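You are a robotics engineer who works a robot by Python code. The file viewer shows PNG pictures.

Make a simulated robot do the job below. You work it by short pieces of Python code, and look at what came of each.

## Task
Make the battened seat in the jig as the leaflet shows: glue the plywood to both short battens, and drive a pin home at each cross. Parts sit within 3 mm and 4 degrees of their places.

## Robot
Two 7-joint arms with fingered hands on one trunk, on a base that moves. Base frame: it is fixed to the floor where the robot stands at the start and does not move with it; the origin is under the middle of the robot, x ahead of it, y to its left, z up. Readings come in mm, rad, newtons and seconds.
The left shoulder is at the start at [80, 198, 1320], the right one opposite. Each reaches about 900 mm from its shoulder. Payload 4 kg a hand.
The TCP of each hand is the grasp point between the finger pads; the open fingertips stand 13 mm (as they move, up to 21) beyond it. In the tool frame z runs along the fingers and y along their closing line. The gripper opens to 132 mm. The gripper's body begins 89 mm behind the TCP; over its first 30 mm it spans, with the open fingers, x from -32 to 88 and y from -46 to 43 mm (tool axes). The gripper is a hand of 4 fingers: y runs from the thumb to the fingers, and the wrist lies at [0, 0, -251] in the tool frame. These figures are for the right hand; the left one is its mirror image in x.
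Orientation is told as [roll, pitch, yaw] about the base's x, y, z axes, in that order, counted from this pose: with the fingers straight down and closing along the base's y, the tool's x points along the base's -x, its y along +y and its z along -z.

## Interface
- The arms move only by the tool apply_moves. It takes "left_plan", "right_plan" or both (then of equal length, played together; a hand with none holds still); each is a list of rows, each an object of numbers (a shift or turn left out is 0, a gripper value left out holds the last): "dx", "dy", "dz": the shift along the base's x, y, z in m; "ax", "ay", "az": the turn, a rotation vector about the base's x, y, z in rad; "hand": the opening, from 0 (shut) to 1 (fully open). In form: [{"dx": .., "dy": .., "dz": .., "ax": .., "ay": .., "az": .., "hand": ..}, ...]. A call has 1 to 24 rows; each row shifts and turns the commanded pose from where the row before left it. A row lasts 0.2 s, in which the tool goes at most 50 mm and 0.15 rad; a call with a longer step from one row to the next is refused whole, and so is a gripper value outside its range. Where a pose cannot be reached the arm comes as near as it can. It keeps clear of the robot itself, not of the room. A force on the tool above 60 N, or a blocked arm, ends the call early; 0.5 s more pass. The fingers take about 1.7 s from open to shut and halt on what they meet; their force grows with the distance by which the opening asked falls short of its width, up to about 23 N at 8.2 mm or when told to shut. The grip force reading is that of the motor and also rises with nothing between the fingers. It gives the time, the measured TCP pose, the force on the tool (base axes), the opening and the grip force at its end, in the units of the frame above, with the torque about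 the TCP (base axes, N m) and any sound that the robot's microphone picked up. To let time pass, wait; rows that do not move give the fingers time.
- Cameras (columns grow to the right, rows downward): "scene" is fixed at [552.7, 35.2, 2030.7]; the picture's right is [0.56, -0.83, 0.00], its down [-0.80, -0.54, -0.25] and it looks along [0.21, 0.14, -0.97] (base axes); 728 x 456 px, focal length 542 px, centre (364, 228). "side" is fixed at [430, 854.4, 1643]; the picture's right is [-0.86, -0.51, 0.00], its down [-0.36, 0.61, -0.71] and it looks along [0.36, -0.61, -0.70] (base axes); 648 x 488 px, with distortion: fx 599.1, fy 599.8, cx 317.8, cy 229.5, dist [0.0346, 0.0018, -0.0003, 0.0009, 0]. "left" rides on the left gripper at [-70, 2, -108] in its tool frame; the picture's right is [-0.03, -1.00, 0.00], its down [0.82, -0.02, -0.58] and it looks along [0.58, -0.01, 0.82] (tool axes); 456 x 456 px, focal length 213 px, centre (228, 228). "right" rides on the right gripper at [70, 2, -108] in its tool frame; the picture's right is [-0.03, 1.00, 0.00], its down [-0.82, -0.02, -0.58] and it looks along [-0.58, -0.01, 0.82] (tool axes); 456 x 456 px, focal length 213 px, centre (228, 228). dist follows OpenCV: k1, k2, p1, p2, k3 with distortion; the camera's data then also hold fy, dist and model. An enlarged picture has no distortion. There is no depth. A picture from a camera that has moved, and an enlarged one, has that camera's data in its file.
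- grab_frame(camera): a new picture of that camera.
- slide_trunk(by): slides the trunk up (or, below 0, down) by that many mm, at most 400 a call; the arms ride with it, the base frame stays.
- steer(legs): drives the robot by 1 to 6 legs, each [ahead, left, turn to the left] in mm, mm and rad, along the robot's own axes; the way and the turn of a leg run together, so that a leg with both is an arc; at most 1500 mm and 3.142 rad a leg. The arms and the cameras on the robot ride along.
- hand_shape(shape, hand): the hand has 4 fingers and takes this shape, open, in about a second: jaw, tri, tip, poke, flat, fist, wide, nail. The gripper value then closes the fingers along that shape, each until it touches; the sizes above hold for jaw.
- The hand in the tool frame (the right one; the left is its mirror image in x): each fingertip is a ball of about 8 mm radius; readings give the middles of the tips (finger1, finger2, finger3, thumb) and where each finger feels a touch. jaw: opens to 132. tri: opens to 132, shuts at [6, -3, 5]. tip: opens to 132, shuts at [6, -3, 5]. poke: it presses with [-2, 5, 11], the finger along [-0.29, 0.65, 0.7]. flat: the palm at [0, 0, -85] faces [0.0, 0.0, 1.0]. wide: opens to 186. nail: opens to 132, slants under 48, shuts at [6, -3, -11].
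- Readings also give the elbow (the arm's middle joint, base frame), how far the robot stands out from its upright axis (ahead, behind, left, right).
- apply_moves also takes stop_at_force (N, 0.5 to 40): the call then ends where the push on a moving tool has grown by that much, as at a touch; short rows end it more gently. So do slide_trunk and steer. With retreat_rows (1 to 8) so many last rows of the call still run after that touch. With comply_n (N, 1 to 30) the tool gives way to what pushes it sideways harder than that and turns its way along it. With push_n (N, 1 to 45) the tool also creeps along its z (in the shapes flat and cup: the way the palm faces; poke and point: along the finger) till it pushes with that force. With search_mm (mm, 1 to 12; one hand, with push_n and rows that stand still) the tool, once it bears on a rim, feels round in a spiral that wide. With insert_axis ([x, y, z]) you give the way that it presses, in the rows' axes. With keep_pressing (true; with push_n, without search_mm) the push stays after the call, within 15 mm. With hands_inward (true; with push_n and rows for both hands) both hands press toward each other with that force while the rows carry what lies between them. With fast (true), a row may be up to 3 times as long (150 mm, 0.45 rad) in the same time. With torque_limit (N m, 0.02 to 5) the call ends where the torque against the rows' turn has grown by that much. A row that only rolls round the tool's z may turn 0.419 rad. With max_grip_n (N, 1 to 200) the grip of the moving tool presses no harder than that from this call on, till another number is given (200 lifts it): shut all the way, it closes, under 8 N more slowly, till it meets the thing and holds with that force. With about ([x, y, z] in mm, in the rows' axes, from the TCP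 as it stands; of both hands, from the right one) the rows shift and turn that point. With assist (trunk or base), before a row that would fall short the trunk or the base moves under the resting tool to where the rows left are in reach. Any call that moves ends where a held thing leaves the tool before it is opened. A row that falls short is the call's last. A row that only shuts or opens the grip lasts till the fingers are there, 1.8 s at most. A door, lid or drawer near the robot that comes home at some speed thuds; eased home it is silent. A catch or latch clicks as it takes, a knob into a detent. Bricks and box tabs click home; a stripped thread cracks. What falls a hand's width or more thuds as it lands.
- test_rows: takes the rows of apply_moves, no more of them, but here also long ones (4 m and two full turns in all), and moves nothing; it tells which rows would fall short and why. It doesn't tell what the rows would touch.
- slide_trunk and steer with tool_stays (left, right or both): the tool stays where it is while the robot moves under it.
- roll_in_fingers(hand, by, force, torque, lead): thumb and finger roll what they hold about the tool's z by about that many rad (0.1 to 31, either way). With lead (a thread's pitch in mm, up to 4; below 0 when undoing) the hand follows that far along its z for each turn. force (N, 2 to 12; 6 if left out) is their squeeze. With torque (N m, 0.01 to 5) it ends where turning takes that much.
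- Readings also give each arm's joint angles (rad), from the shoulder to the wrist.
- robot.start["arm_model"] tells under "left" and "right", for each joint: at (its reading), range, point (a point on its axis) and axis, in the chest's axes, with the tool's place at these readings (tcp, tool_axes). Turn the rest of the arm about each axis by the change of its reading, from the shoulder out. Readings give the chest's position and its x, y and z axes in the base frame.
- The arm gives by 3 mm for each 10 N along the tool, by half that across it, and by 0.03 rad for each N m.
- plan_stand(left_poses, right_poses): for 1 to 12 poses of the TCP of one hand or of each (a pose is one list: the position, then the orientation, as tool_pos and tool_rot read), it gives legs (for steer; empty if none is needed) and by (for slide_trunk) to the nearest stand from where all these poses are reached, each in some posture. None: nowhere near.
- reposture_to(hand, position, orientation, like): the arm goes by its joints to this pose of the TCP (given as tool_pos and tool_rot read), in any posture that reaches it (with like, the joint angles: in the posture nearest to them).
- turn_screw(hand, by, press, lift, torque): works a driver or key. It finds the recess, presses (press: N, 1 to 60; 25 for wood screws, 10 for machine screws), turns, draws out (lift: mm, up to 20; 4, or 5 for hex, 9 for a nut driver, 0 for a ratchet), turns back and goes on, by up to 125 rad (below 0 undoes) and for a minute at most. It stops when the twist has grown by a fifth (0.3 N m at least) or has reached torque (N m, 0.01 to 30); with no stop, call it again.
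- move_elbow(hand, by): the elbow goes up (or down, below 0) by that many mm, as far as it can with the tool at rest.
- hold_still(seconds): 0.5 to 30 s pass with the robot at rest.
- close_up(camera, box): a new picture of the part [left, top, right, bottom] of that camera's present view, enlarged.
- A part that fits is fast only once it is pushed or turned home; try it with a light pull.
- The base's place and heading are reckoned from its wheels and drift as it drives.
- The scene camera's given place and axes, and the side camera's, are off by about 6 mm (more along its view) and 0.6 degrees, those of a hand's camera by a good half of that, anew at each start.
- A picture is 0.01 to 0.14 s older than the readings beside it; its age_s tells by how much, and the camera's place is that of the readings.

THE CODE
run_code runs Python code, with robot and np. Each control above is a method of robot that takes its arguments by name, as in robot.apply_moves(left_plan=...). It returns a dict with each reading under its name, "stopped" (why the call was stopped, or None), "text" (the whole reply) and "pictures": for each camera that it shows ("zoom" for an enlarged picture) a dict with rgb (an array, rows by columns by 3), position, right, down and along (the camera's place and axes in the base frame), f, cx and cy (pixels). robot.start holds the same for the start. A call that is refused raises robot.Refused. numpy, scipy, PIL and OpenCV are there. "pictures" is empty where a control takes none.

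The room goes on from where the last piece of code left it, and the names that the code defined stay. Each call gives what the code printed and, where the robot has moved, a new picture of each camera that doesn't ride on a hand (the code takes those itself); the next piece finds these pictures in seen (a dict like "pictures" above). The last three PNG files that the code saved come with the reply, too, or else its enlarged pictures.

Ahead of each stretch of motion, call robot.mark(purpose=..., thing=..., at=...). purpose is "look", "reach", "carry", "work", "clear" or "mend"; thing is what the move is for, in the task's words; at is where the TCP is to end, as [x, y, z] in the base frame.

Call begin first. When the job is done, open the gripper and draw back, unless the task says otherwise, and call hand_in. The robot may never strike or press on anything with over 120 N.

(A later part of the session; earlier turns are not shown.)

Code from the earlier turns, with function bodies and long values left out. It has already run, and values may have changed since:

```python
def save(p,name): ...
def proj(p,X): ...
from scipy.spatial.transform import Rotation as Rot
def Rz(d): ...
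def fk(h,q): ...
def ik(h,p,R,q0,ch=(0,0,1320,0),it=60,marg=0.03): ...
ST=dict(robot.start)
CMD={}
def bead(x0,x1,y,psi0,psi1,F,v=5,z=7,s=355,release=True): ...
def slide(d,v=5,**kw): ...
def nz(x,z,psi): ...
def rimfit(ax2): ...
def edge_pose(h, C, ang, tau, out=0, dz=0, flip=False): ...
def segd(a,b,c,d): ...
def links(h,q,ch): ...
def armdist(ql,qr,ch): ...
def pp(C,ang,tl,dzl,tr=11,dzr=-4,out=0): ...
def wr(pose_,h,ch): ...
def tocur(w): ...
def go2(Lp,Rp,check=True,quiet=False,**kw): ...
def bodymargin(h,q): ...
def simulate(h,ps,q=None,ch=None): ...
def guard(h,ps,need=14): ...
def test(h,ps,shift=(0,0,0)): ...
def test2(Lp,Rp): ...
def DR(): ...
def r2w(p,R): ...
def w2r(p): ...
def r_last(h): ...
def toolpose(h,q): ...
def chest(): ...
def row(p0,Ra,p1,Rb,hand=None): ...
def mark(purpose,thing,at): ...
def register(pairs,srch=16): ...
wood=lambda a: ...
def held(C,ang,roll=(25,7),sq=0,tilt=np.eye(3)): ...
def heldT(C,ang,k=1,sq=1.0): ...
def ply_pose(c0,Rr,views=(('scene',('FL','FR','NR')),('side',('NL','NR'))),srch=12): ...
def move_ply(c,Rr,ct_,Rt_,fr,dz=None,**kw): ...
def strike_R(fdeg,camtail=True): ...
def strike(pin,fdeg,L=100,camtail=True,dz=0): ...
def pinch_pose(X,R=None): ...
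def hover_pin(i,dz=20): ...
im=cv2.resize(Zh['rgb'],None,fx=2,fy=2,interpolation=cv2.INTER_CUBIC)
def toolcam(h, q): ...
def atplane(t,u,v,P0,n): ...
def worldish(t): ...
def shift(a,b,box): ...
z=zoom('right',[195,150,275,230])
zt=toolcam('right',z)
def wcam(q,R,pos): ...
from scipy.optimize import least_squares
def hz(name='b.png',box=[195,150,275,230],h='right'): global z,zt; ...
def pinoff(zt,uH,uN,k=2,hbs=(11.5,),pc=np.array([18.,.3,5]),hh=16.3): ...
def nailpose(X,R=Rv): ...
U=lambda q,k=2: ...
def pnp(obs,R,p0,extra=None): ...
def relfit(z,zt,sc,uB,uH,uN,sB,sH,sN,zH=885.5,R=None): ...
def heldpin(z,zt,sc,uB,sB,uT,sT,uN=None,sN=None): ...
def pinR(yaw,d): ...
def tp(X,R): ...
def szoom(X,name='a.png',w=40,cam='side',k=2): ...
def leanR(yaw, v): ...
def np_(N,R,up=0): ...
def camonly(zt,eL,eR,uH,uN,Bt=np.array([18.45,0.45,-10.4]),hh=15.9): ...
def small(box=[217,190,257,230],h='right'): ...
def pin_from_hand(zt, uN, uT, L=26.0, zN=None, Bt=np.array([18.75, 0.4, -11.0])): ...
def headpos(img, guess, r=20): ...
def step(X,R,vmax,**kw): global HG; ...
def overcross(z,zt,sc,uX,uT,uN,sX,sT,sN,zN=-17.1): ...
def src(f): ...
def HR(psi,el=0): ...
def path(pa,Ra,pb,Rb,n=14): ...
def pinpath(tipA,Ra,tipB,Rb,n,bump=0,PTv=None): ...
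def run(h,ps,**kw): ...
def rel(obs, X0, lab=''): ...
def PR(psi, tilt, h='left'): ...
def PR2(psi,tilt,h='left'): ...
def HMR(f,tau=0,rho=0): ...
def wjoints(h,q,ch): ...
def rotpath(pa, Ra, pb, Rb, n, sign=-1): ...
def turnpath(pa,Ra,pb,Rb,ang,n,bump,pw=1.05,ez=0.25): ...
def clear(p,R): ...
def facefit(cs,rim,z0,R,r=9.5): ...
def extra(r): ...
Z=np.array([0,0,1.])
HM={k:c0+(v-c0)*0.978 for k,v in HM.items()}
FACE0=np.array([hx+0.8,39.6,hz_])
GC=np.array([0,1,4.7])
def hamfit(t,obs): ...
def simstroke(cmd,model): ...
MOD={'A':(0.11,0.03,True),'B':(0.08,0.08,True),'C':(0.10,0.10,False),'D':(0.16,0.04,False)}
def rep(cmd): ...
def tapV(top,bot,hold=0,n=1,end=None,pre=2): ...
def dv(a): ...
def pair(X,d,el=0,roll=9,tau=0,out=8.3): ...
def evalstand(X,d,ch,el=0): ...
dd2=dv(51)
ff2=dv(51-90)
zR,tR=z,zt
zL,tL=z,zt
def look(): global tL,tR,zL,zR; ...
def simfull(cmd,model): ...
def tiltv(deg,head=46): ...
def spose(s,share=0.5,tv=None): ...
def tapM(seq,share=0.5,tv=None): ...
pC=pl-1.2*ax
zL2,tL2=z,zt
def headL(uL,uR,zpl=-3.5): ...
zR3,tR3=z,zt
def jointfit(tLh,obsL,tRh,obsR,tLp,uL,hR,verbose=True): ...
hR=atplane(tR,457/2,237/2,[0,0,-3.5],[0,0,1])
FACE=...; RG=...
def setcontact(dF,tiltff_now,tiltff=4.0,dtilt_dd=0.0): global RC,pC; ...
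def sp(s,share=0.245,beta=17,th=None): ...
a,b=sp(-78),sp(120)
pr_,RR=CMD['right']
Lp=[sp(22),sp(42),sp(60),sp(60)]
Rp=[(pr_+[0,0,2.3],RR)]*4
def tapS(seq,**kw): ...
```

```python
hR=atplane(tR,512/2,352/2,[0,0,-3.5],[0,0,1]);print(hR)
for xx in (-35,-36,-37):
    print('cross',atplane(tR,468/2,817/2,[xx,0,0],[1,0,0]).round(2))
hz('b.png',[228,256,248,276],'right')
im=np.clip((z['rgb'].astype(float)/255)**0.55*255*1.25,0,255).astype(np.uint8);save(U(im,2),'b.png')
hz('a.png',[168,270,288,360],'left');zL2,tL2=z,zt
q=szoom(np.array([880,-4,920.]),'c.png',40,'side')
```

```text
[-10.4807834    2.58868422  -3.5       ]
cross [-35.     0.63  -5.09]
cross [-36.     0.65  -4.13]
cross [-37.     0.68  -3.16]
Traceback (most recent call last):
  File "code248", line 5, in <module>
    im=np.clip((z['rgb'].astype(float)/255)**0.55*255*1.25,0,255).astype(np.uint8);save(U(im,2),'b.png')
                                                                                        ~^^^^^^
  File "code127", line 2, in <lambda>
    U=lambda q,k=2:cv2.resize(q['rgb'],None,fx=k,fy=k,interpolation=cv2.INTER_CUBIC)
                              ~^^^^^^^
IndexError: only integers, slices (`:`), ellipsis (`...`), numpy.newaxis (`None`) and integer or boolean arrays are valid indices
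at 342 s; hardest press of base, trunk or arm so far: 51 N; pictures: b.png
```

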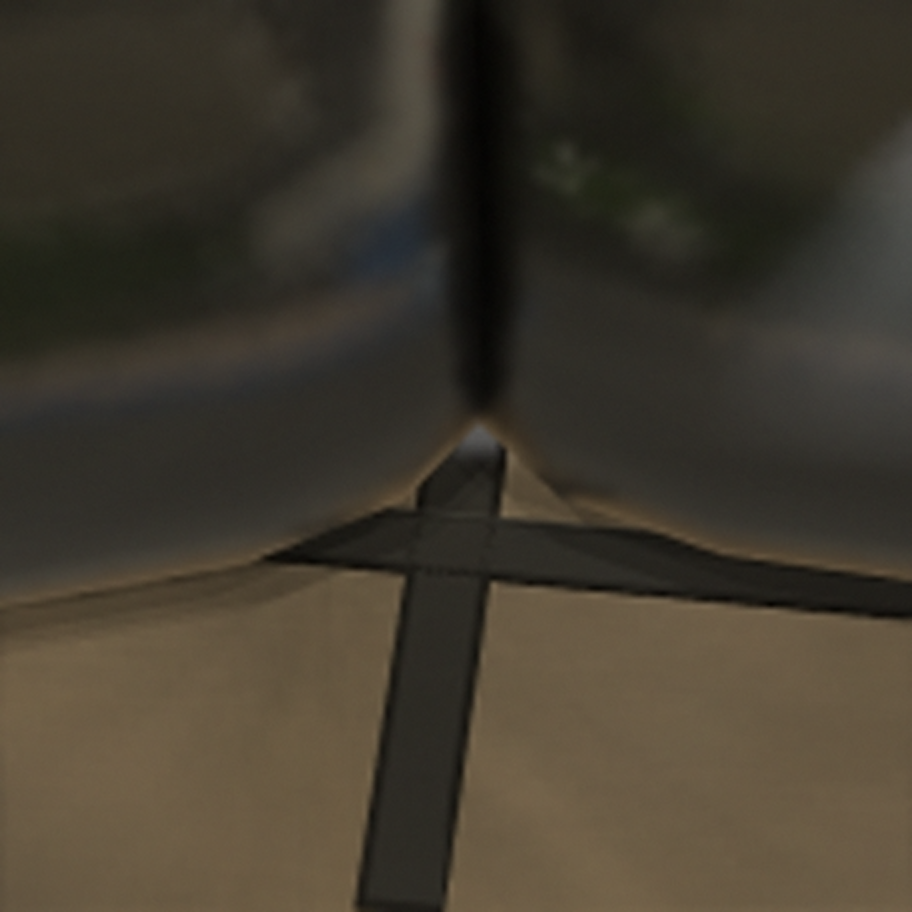

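```python
pr_,RR=CMD['right']
mark('mend','pin',pr_-4.5*ff2)
a=pr_-[0,0,3.0]
r=run('right',[(a,RR),(a,RR),(a-1.8*ff2,RR),(a-3.5*ff2,RR),(a-5.0*ff2,RR),(a-5.0*ff2,RR),(a-5.0*ff2,RR),(a-5.0*ff2,RR)])
hz('b.png',[207,215,267,275],'right');zR,tR=z,zt
hz('a.png',[168,270,288,360],'left');zL2,tL2=z,zt
```

```text
t 343.8 stopped: None
  right [881.1, 3.1, 949.3] [ 99.5  89.3 -29.7] F [-0.9, -0.4, 4.4] T [-0.05, -0.01, -0.03] gap 0.0 grip 5.1 q [0.017, -0.284, 0.834, 0.993, 1.878, -1.052, 0.234]
  >> right joints allow a turn about the tool's z of: [3.142, -3.316] | hardest press of base, trunk or arm so far: 51 N | stops so far: 2
 tips [[18.0, 5.2, -10.3], [-18.3, 6.2, -10.5], [-18.1, -5.4, -11.0], [18.5, -6.2, -11.0]] touch [None, [-19.0, 1.3, -5.2], [-18.2, -0.3, -5.2], None] meanF [0.13, -0.46, 4.09]
at 344 s; hardest press of base, trunk or arm so far: 51 N; pictures: scene, side, b.png, a.png
```

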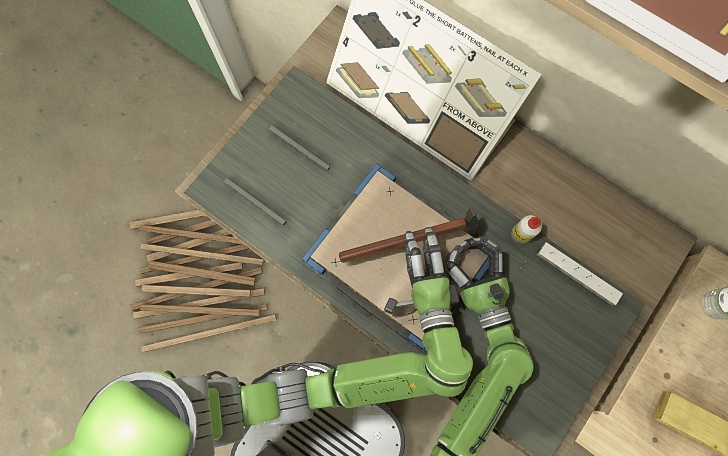

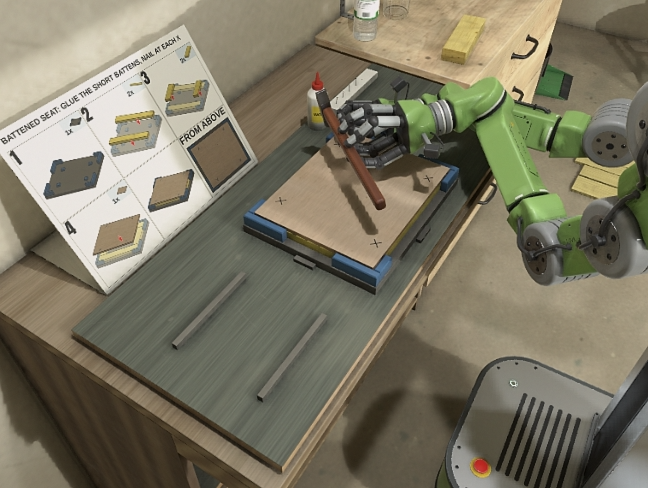

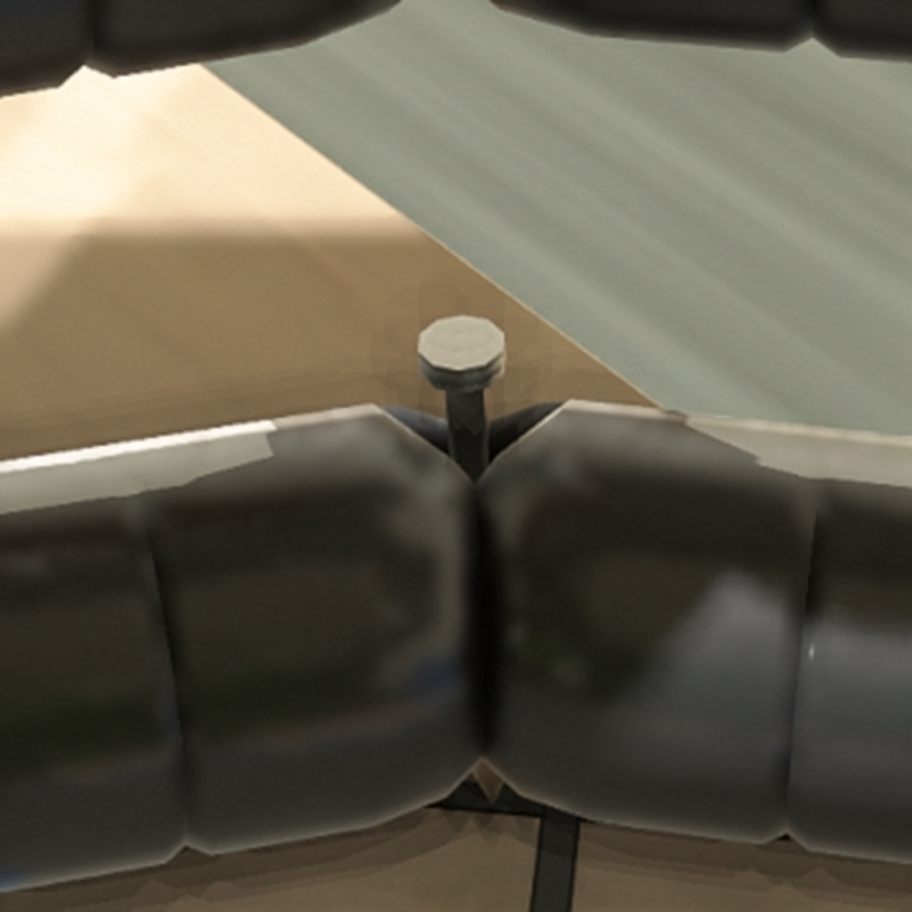

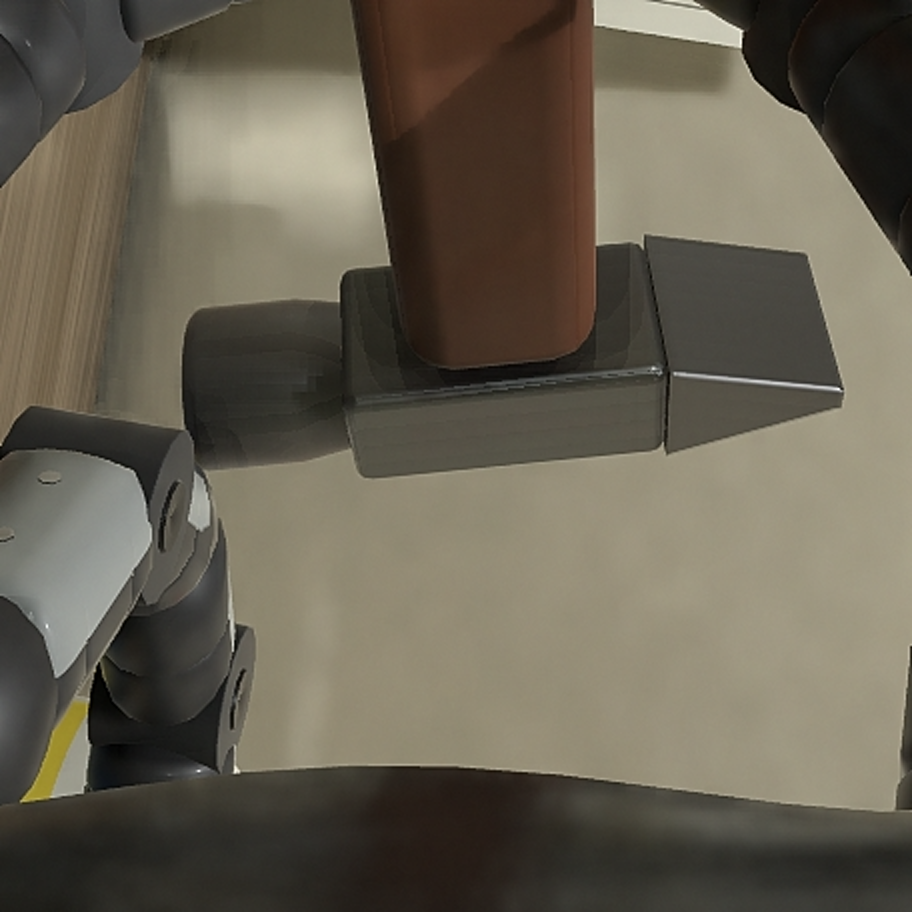

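```python
print('tip',atplane(tR,493/2,803/2,[0,0,-3.5],[0,0,1]).round(2),'cross',atplane(tR,560/2,804/2,[-36.3,0,0],[1,0,0]).round(2),'head',atplane(tR,462/2,343/2,[0,0,-3.5],[0,0,1]).round(2))
pr_,RR=CMD['right']
mark('mend','pin',pr_+3.4*ff2)
a=pr_+[0,0,5.0];b=a+3.6*ff2;c=b-[0,0,5.0]
r=run('right',[(a,RR),(a,RR),(b,RR),(b,RR),(c,RR),(c,RR),(c,RR),(c,RR)])
hz('b.png',[207,215,267,275],'right');zR,tR=z,zt
hz('c.png',[170,0,290,120],'right');zR3,tR3=z,zt
hz('a.png',[128,295,188,355],'left');zL,tL=z,zt
```

```text
tip [-35.81   1.79  -3.5 ] cross [-36.3    4.78  -3.17] head [-9.96  0.6  -3.5 ]
t 345.9 stopped: None
  right [885.1, 0.4, 948.8] [ 96.1  89.4 -32.9] F [-0.7, 0.3, 5.3] T [-0.06, -0.02, 0.0] gap 0.0 grip 4.9 q [0.021, -0.274, 0.831, 0.986, 1.88, -1.058, 0.236]
  >> right joints allow a turn about the tool's z of: [3.142, -3.316] | hardest press of base, trunk or arm so far: 51 N | stops so far: 2
 tips [[18.0, 5.2, -10.3], [-18.3, 6.2, -10.5], [-18.1, -5.4, -11.0], [18.5, -6.2, -11.0]] touch [None, [-19.7, 1.3, -4.4], [-17.6, 0.2, -4.2], None] meanF [-0.23, -0.32, 4.65]
at 346 s; hardest press of base, trunk or arm so far: 51 N; pictures: scene, side, b.png, c.png, a.png
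```

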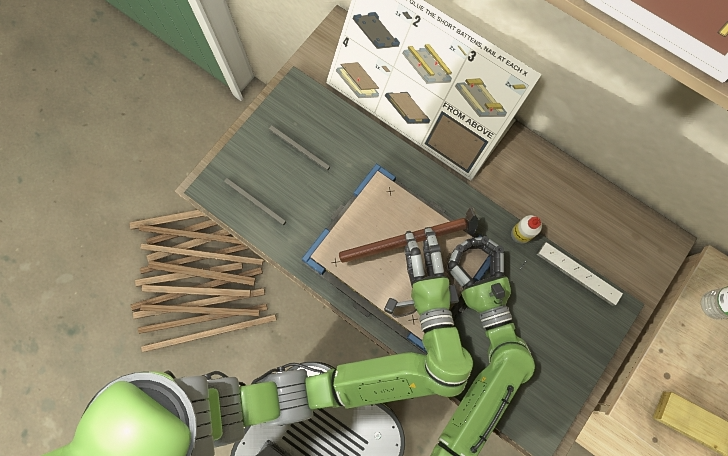

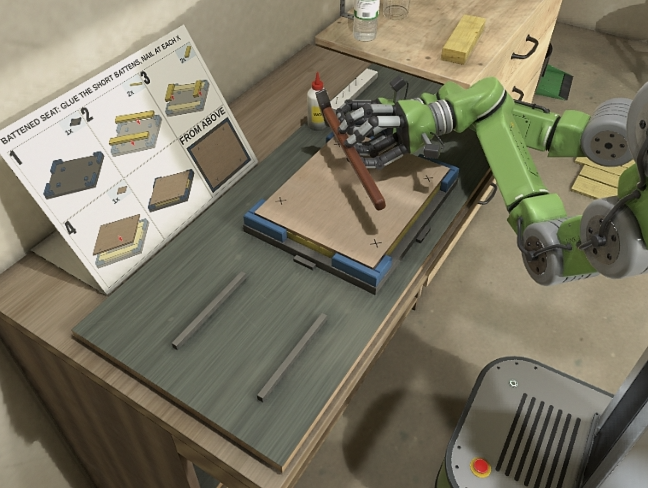

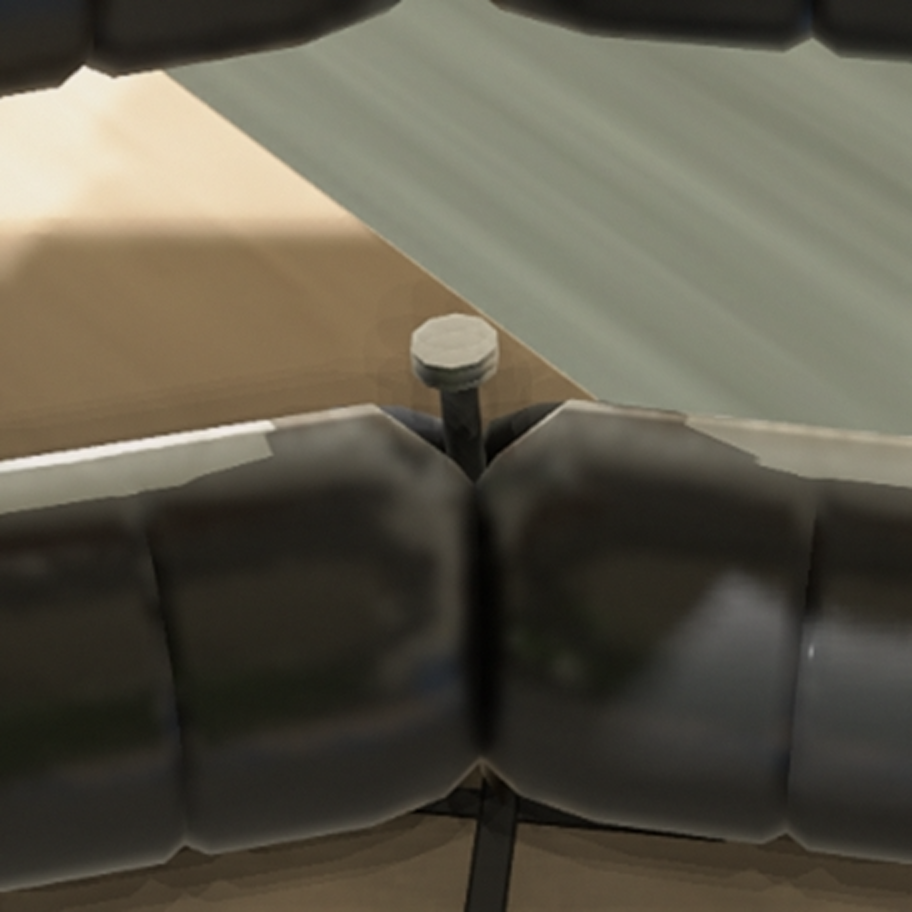

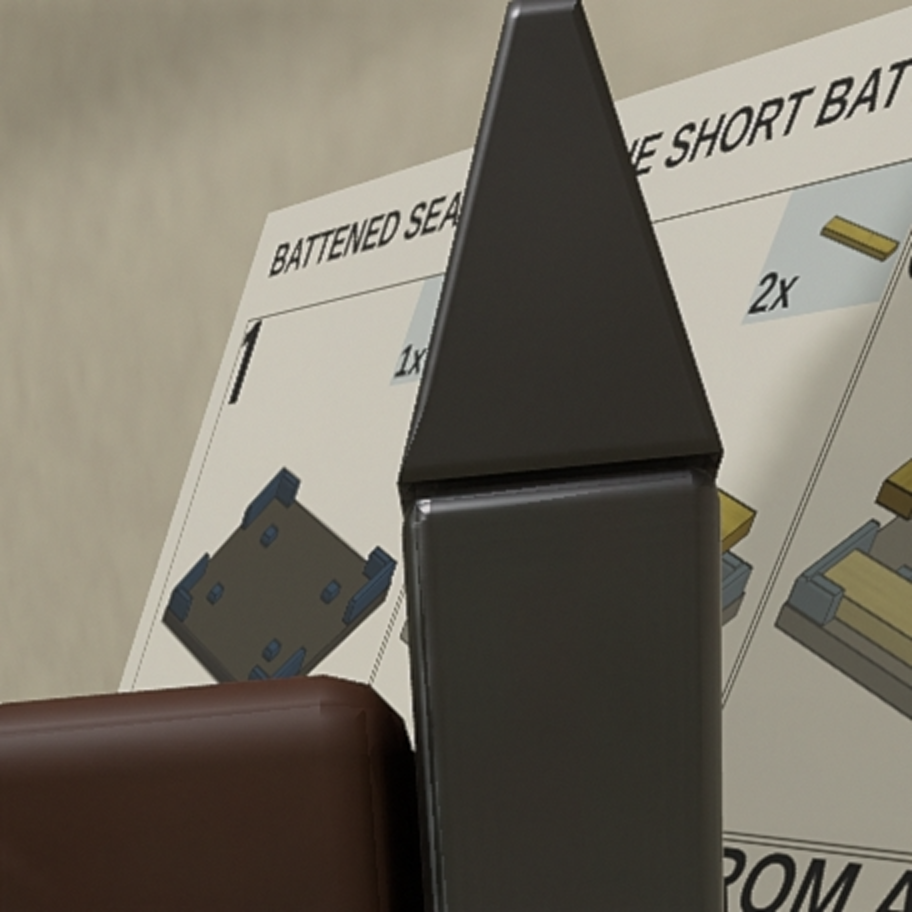

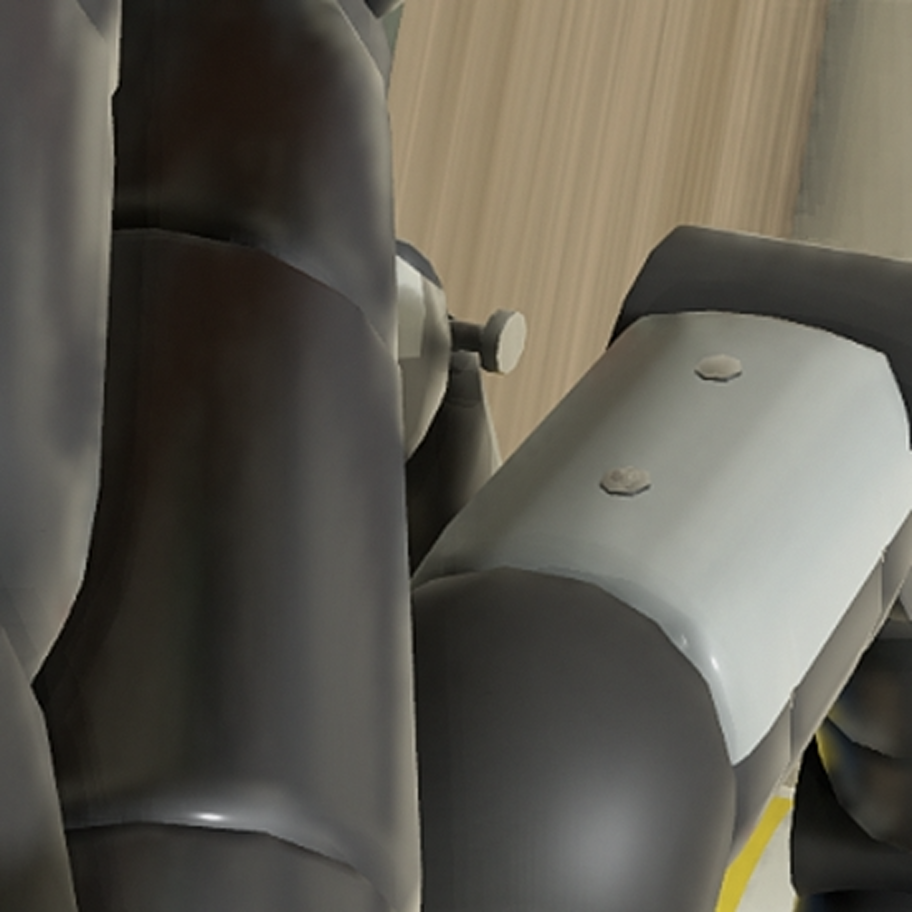

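```python
hR=atplane(tR,455/2,341/2,[0,0,-3.5],[0,0,1]);print(hR)
FACE,RG,dfh,axr=jointfit(tL2,dict(pb_hb=(646,235),pb_ht=(670,374),pb_ot=(668,454),pt_hb=(807,253),pt_ht=(842,390),pt_ot=(842,406),bl_ht=(355,402)),tR3,dict(pb_ht=(398,485),pb_ot=(722,452),pt_ht=(507,3),pt_ot=(581,-2)),tL,(511,341),hR)
for c in ([60,-76,108,80],[70,-84,100,80],[80,-90,94,80],[80,-96,88,80],[100,0,-70,114,80],[140,50,-88,96,80],[140,60,-96,88,80]): rep(c)
```

```text
[-9.85485244  0.32453753 -3.5       ]
res 2.2 grip rot [-2.6 -7.1 -5.8] FACE [114.3  27.9  15.4] offs [-1.9  6.1  0.3] [ 1.   1.1 -0.3]
face-head in right tool (up,ff2,dd2) [24.6  7.2 18.7] axis tilt ff2,dd2 [-1.9 12.8]
[60, -76, 108, 80] {'A': '-24/0.53', 'B': '-20/0.46', 'C': '-11/0.41', 'D': '-11/0.43'}
[70, -84, 100, 80] {'A': '-27/0.60', 'B': '-22/0.51', 'C': '-13/0.42', 'D': '-12/0.48'}
[80, -90, 94, 80] {'A': '-28/0.65', 'B': '-24/0.55', 'C': '-15/0.41', 'D': '-12/0.52'}
[80, -96, 88, 80] {'A': '-33/0.69', 'B': '-28/0.59', 'C': '-19/0.48', 'D': '-16/0.55'}
[100, 0, -70, 114, 80] {'A': '-34/0.37', 'B': '-31/0.38', 'C': '-23/0.38', 'D': '-21/0.37'}
[140, 50, -88, 96, 80] {'A': '-31/0.62', 'B': '-27/0.57', 'C': '-16/0.47', 'D': '-13/0.51'}
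[140, 60, -96, 88, 80] {'A': '-35/0.68', 'B': '-31/0.62', 'C': '-20/0.51', 'D': '-15/0.56'}
at 346 s; hardest press of base, trunk or arm so far: 51 N; pictures: none, as the robot has not moved
```

```python
setcontact(-26.0*Z-6.3*ff2-10.7*dd2,-1.9+0.0,2.5)
for s in (0,-16,-28):
    p,R=sp(s,beta=13);print(s,p.round(1),clear(p,R))
a,b=sp(-92,beta=13),sp(92,beta=13);print(np.linalg.norm(a[0]-b[0]),Rot.from_matrix(a[1].T@b[1]).magnitude())
pr_,RR=CMD['right']
mark('work','pin',pC)
Lp=[sp(40,beta=16),sp(65,beta=13),sp(80,beta=13),sp(80,beta=13)]
Rp=[(pr_+1.3*ff2,RR)]*4
r=go2(Lp,Rp,check=False,quiet=True)
hz('c.png',[207,215,267,275],'right');print(r['right_mean force'])
```

```text
0 [802.8  69.9 975.7] {'knO': 23.2, 'knI': 18.0, 'dkO': 27.4, 'body': 36.2, 'body2': 46.0, 'box': 61.8, 'cam': 74.9, 'wrist': 55.0, 'tail': 66.9}
-16 [800.9  67.4 963.6] {'knO': 12.2, 'knI': 5.1, 'dkO': 16.4, 'body': 25.5, 'body2': 35.3, 'box': 47.9, 'cam': 65.9, 'wrist': 43.1, 'tail': 60.2}
-28 [799.4  65.6 954.4] {'knO': 4.0, 'knI': -4.5, 'dkO': 8.2, 'body': 17.4, 'body2': 27.2, 'box': 37.4, 'cam': 59.2, 'wrist': 34.2, 'tail': 55.2}
144.0964593856013 0.4098181818181818
Traceback (most recent call last):
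  File "code252", line 10, in <module>
    hz('c.png',[207,215,267,275],'right');print(r['right_mean force'])
                                                ~^^^^^^^^^^^^^^^^^^^^
KeyError: 'right_mean force'
at 347 s; hardest press of base, trunk or arm so far: 51 N; pictures: scene, side, c.png
```

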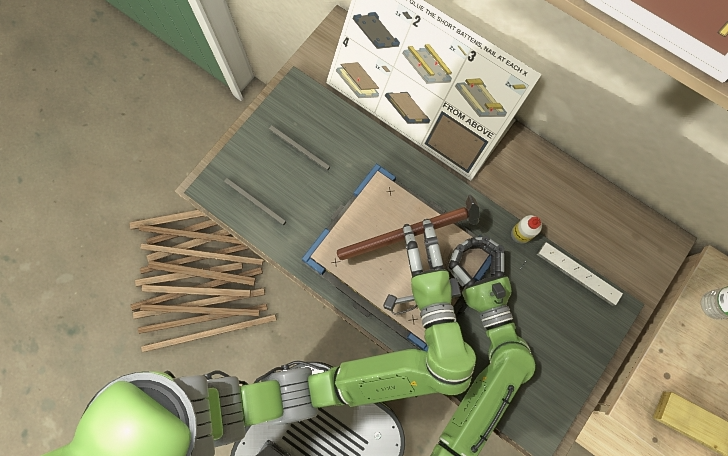

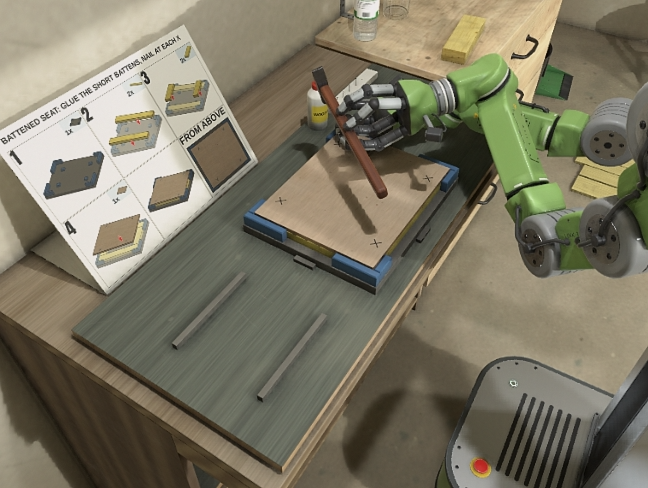

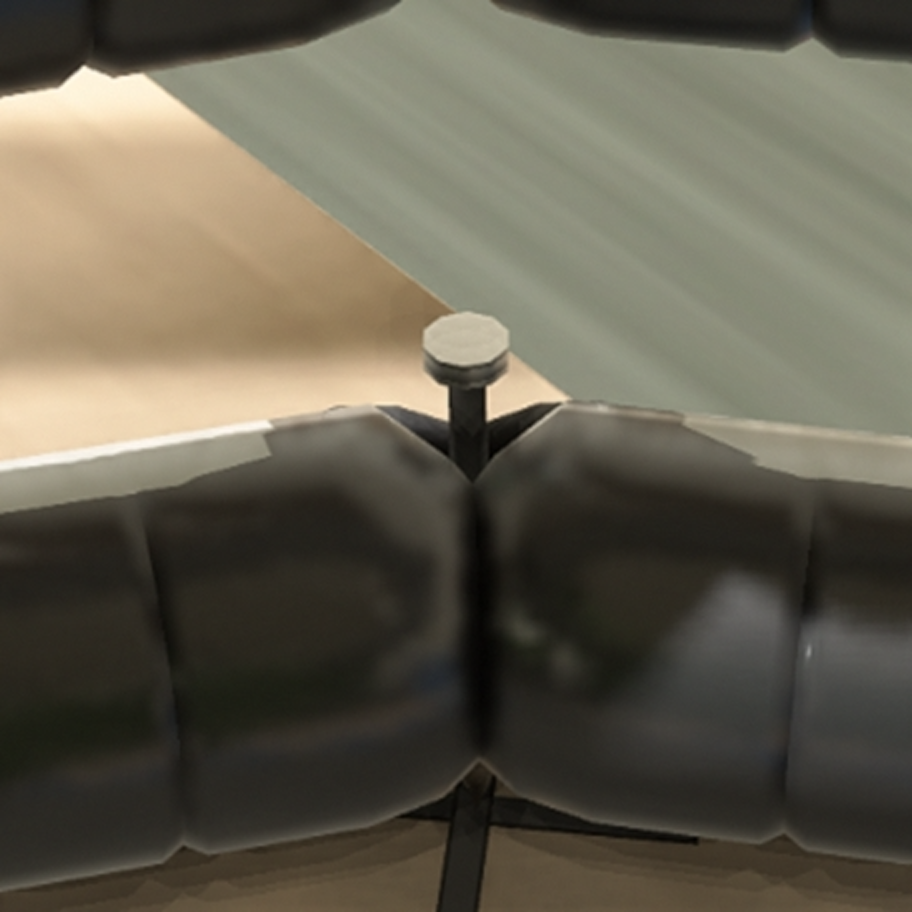

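```python
r=tapS([-91,95,60,30,20,20,20],beta=13)
hz('b.png',[207,215,267,275],'right');zR,tR=z,zt
hz('c.png',[168,270,288,360],'left');zL2,tL2=z,zt
hz('a.png',[128,295,188,355],'left');zL,tL=z,zt
```

```text
t 348.7 stopped: None
  left [807.4, 77.6, 993.4] [-79.1  -2.9 133.7] F [0.2, 0.5, -3.2] T [0.1, 0.21, -0.01] gap 18.4 grip 23.5 q [-0.82, 0.051, 0.396, 1.457, -0.724, -2.021, -1.272]
  >> left joints allow a turn about the tool's z of: [1.745, -4.189] | hardest press of base, trunk or arm so far: 51 N | stops so far: 2
 tips [[-17.6, 16.1, 5.0], [18.3, 12.0, 2.4], [18.3, -20.9, 6.6], [-19.5, -17.4, 6.2]] touch [[-19.4, 11.4, 5.2], [18.2, 7.8, 1.7], [18.9, -15.6, 6.7], [-18.4, -13.4, 5.3]] meanF [-0.01, 0.47, -2.97]
right [884.8, -0.3, 947.6] [-0.62, -1.19, 3.34] [None, [-17.4, 1.0, -4.1], [-18.4, -0.1, -5.3], None] ['t: 348.7', 'hardest press of base, trunk or arm so far: 51 N', 'stops so far: 2']
at 349 s; hardest press of base, trunk or arm so far: 51 N; pictures: scene, side, b.png, c.png, a.png
```

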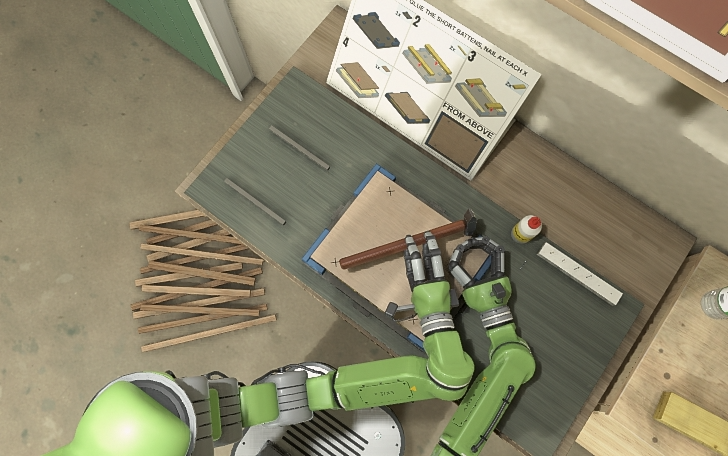

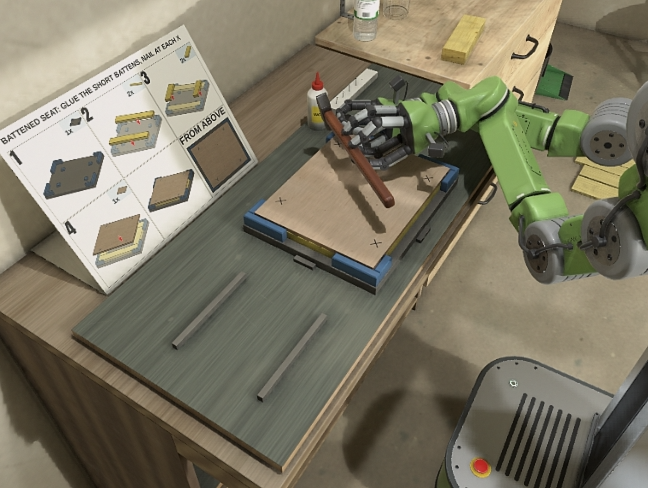

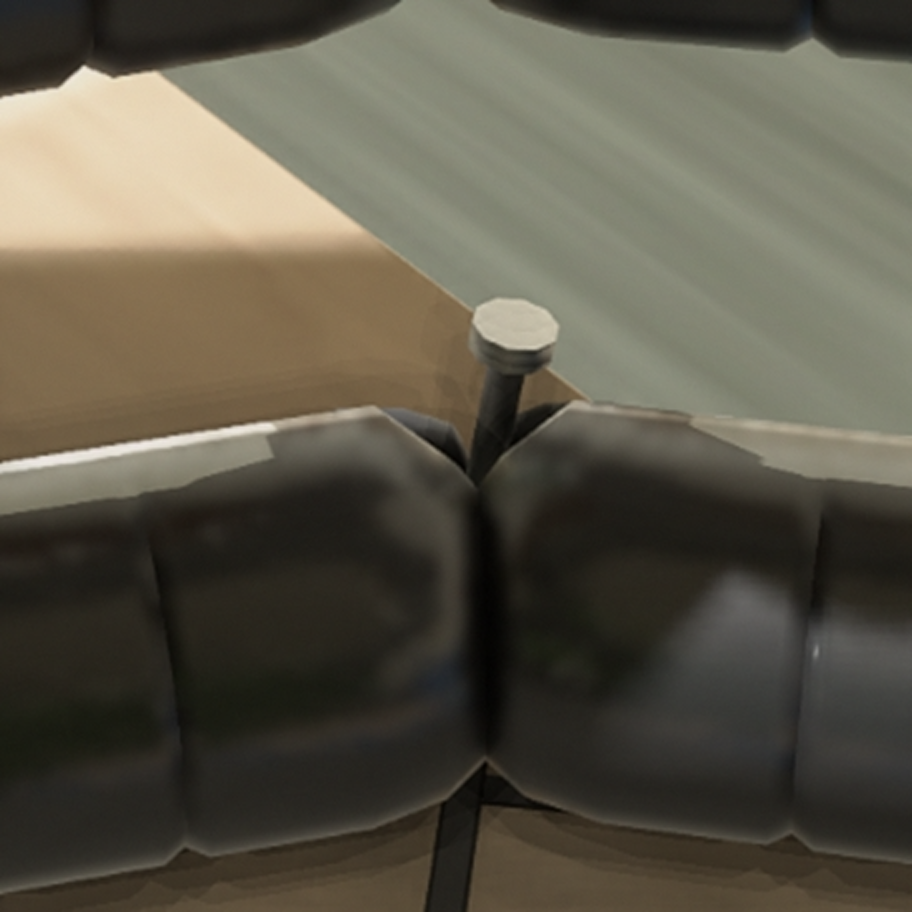

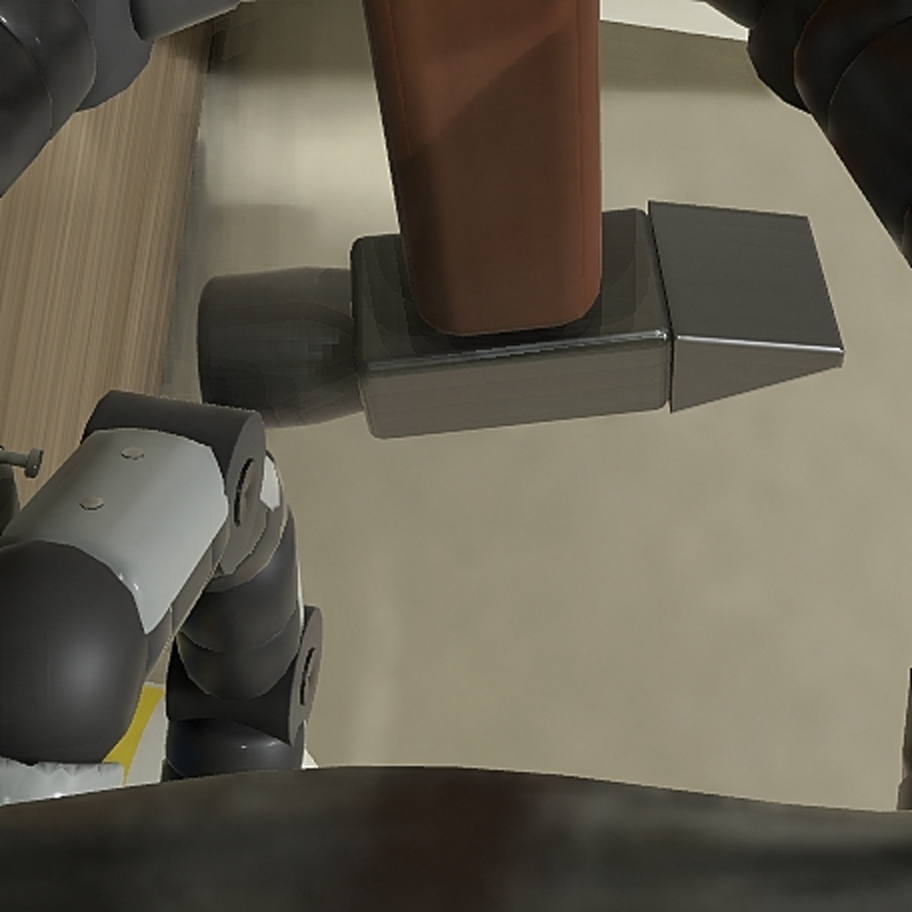

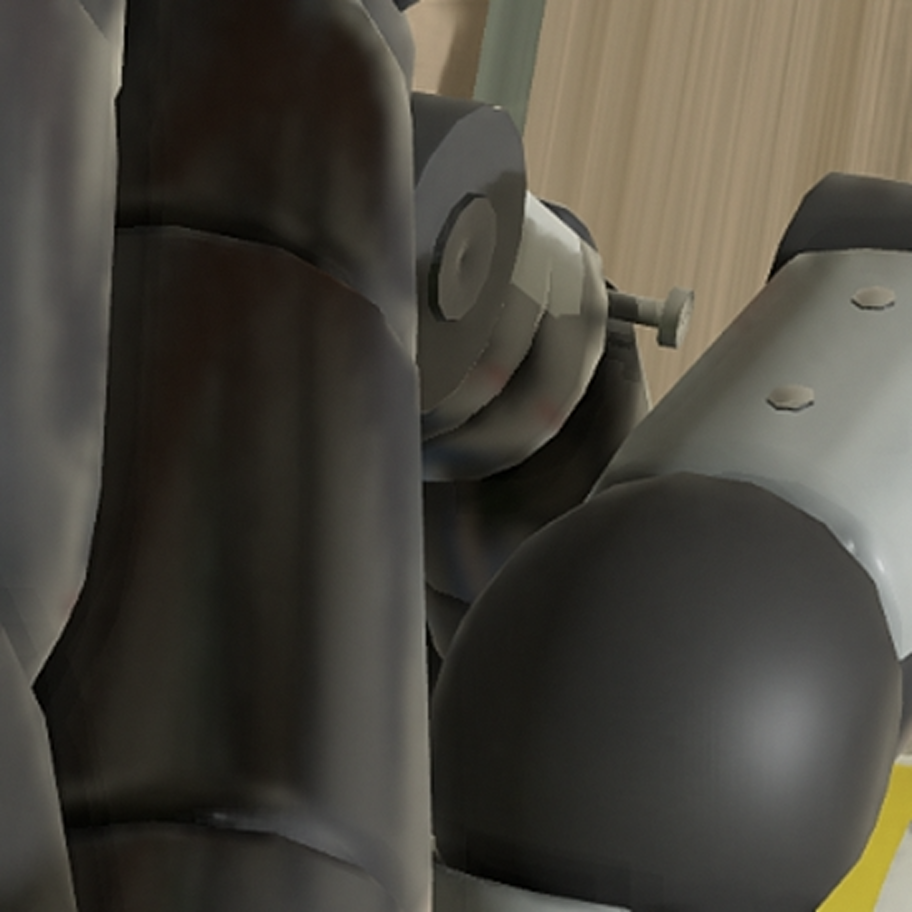

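```python
def fkw(h,q,ch):
    p,R,_,_=fk(h,q);C=Rz(ch[3]);return C@p+np.array(ch[:3]),C@R
def jsim(poses,model,q0=None,ch=None,h='left'):
    ch=ch or chest();q=np.array(ST[h+'_joint angles'] if q0 is None else q0,float)
    aims=[poses[0]]
    for a,b in zip(poses[:-1],poses[1:]):
        aims+=[((a[0]+b[0])/2,Rot.from_matrix([a[1],b[1]]).mean().as_matrix()),b]
    Q=[]
    for w in aims:
        q,e1,e2=ik(h,w[0],w[1],q,ch,it=60,marg=.01);Q.append(q)
    t1,t2,interp=model;dt=0.002;x=Q[0].copy();y=x.copy();prev=Q[0];out=[]
    for a in Q[1:]+[Q[-1]]*2:
        for i in range(50):
            u=prev+(a-prev)*(i+1)/50 if interp else a
            x=x+(u-x)*dt/t1;y=y+(x-y)*dt/t2;out.append(fkw(h,y,ch))
        prev=a
    return out,np.array(Q)
def facepath(poses,model,**kw):
    out,Q=jsim(poses,model,**kw);F0=pC+RC@FACE;B=np.array([ff2,dd2,Z])
    return np.array([B@(p+R@FACE-F0) for p,R in out]),Q
def repj(poses,levels=(33,22,0),mods='ACD',**kw):
    for m in mods:
        P,Q=facepath(poses,MOD[m],**kw);kb=P[:,2].argmin();s=m
        for L in levels:
            k=np.argmax(P[:,2]<=L)
            if P[k,2]<=L: s+=f' | z={L}: ff {P[k,0]:.1f} dd {P[k,1]:.1f}'+(f' v {((P[k]-P[k-1])/2).round(2)}' if L==0 else '')
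        print(s,'| bottom',P[kb].round(1))
    return Q
Q=repj([sp(s,beta=13) for s in (80,-91,95,60)])
print(Q.round(2))
```

```text
A | z=33: ff 4.9 dd 7.0 | z=22: ff 4.6 dd 4.3 | z=0: ff 3.6 dd -1.0 v [-0.04 -0.16 -0.67] | bottom [  0.4  -7.8 -30.4]
C | z=33: ff 5.4 dd 7.0 | z=22: ff 5.2 dd 4.2 | z=0: ff 4.2 dd -1.1 v [-0.03 -0.11 -0.45] | bottom [  1.8  -4.5 -16.3]
D | z=33: ff 5.3 dd 6.8 | z=22: ff 5.2 dd 4.2 | z=0: ff 4.3 dd -1.0 v [-0.03 -0.13 -0.54] | bottom [  2.5  -4.1 -14.2]
[[-0.79  0.07  0.44  1.51 -0.73 -2.   -1.27]
 [-0.83  0.07  0.36  1.4  -0.73 -2.01 -1.26]
 [-0.87  0.11  0.28  1.25 -0.72 -2.01 -1.25]
 [-0.83  0.06  0.37  1.41 -0.73 -2.01 -1.26]
 [-0.78  0.07  0.45  1.52 -0.73 -2.   -1.27]
 [-0.79  0.07  0.44  1.5  -0.73 -2.   -1.27]
 [-0.8   0.07  0.42  1.48 -0.73 -2.   -1.27]]
at 349 s; hardest press of base, trunk or arm so far: 51 N; pictures: none, as the robot has not moved
```

```python
zax=Rot.from_euler('z',0).as_matrix()@np.array(robot.grab_frame(camera='left')['pictures']['left']['along'])*0
pl,Rl=CMD['left']
r1=row(pl,Rl,pl,Rl@Rot.from_rotvec([0,0,-1.2]).as_matrix(),None)
try:
    robot.apply_moves(left_plan=[r1,dict(dz=3.0)],fast=True)
except robot.Refused as e: print('refused:',e)
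FACE,RG=hamfit(tL2,dict(pb_hb=(649,201),pb_ht=(674,338),pb_ot=(671,413),pt_hb=(807,217),pt_ht=(843,350),pt_ot=(843,366),bl_ht=(368,366)))
```

```text
refused: 3.0 is not a number from -1.5 to 1.5
rot deg [-2.82 -9.64 -6.29] shift [ 2.17 -0.85  0.94] res 3.8 face [114.1  26.9  20.6]
at 349 s; hardest press of base, trunk or arm so far: 51 N; pictures: none, as the robot has not moved
```

```python
try:
    robot.apply_moves(left_plan=[r1,dict(dz=0.4)],fast=True)
except robot.Refused as e: print('refused:',e)
hz('a.png',[168,150,288,270],'left')
```

```text
refused: row 1 steps farther than a row can; nothing moved
at 349 s; hardest press of base, trunk or arm so far: 51 N; pictures: scene, side, a.png
```

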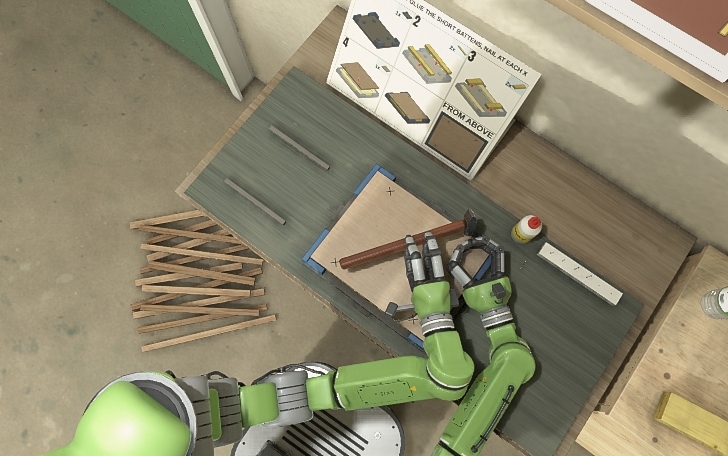

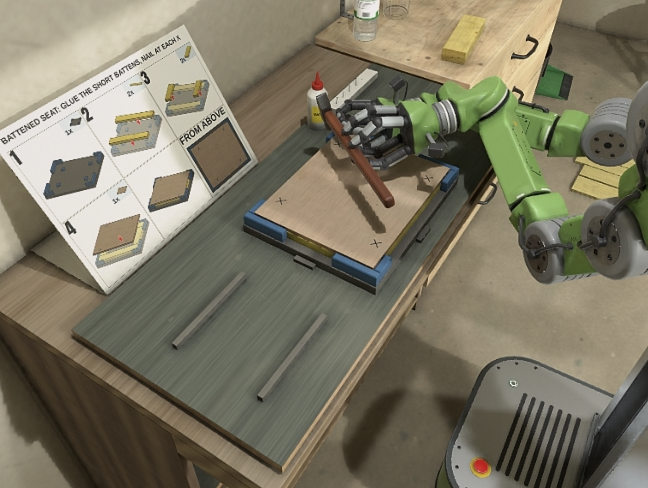

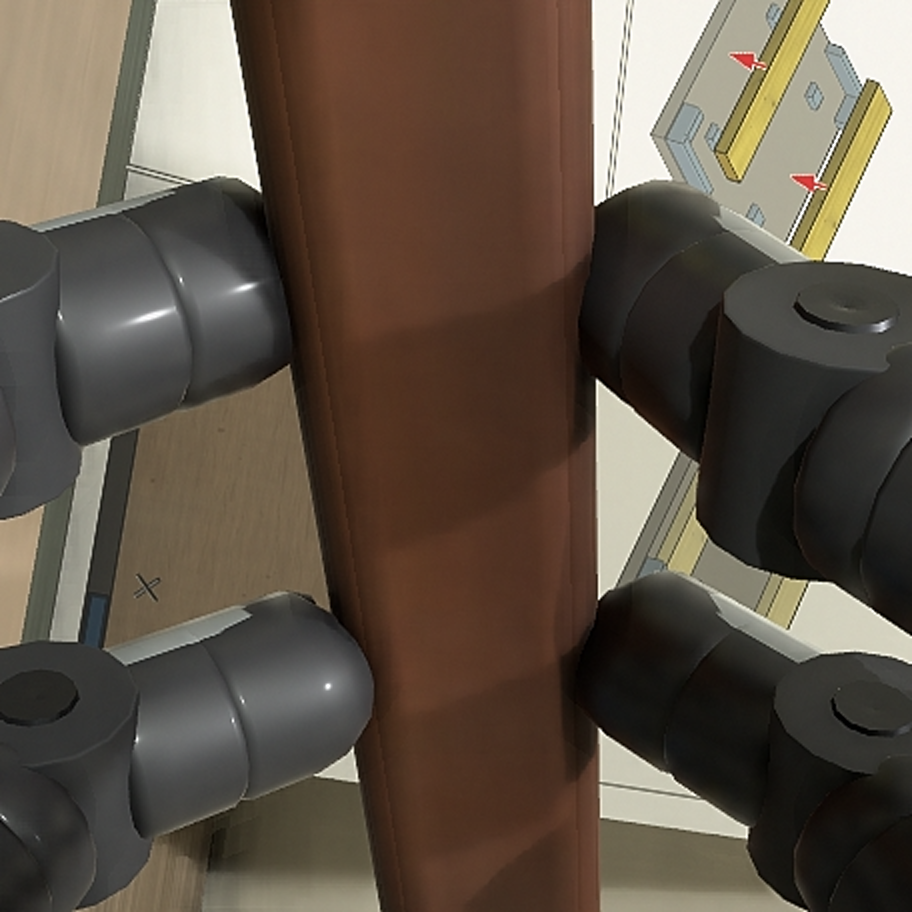

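```python
for th in (0.0,0.44,0.6,0.9,1.2):
    r1=row(pl,Rl,pl,Rl@Rot.from_rotvec([0,0,-th]).as_matrix(),None)
    try:
        robot.apply_moves(left_plan=[r1,dict(dz=0.4)],fast=True)
    except robot.Refused as e: print(th,'refused:',e)
```

```text
0.0 refused: row 2 steps farther than a row can; nothing moved
0.44 refused: row 2 steps farther than a row can; nothing moved
0.6 refused: row 1 steps farther than a row can; nothing moved
0.9 refused: row 1 steps farther than a row can; nothing moved
1.2 refused: row 1 steps farther than a row can; nothing moved
at 349 s; hardest press of base, trunk or arm so far: 51 N; pictures: scene, side
```

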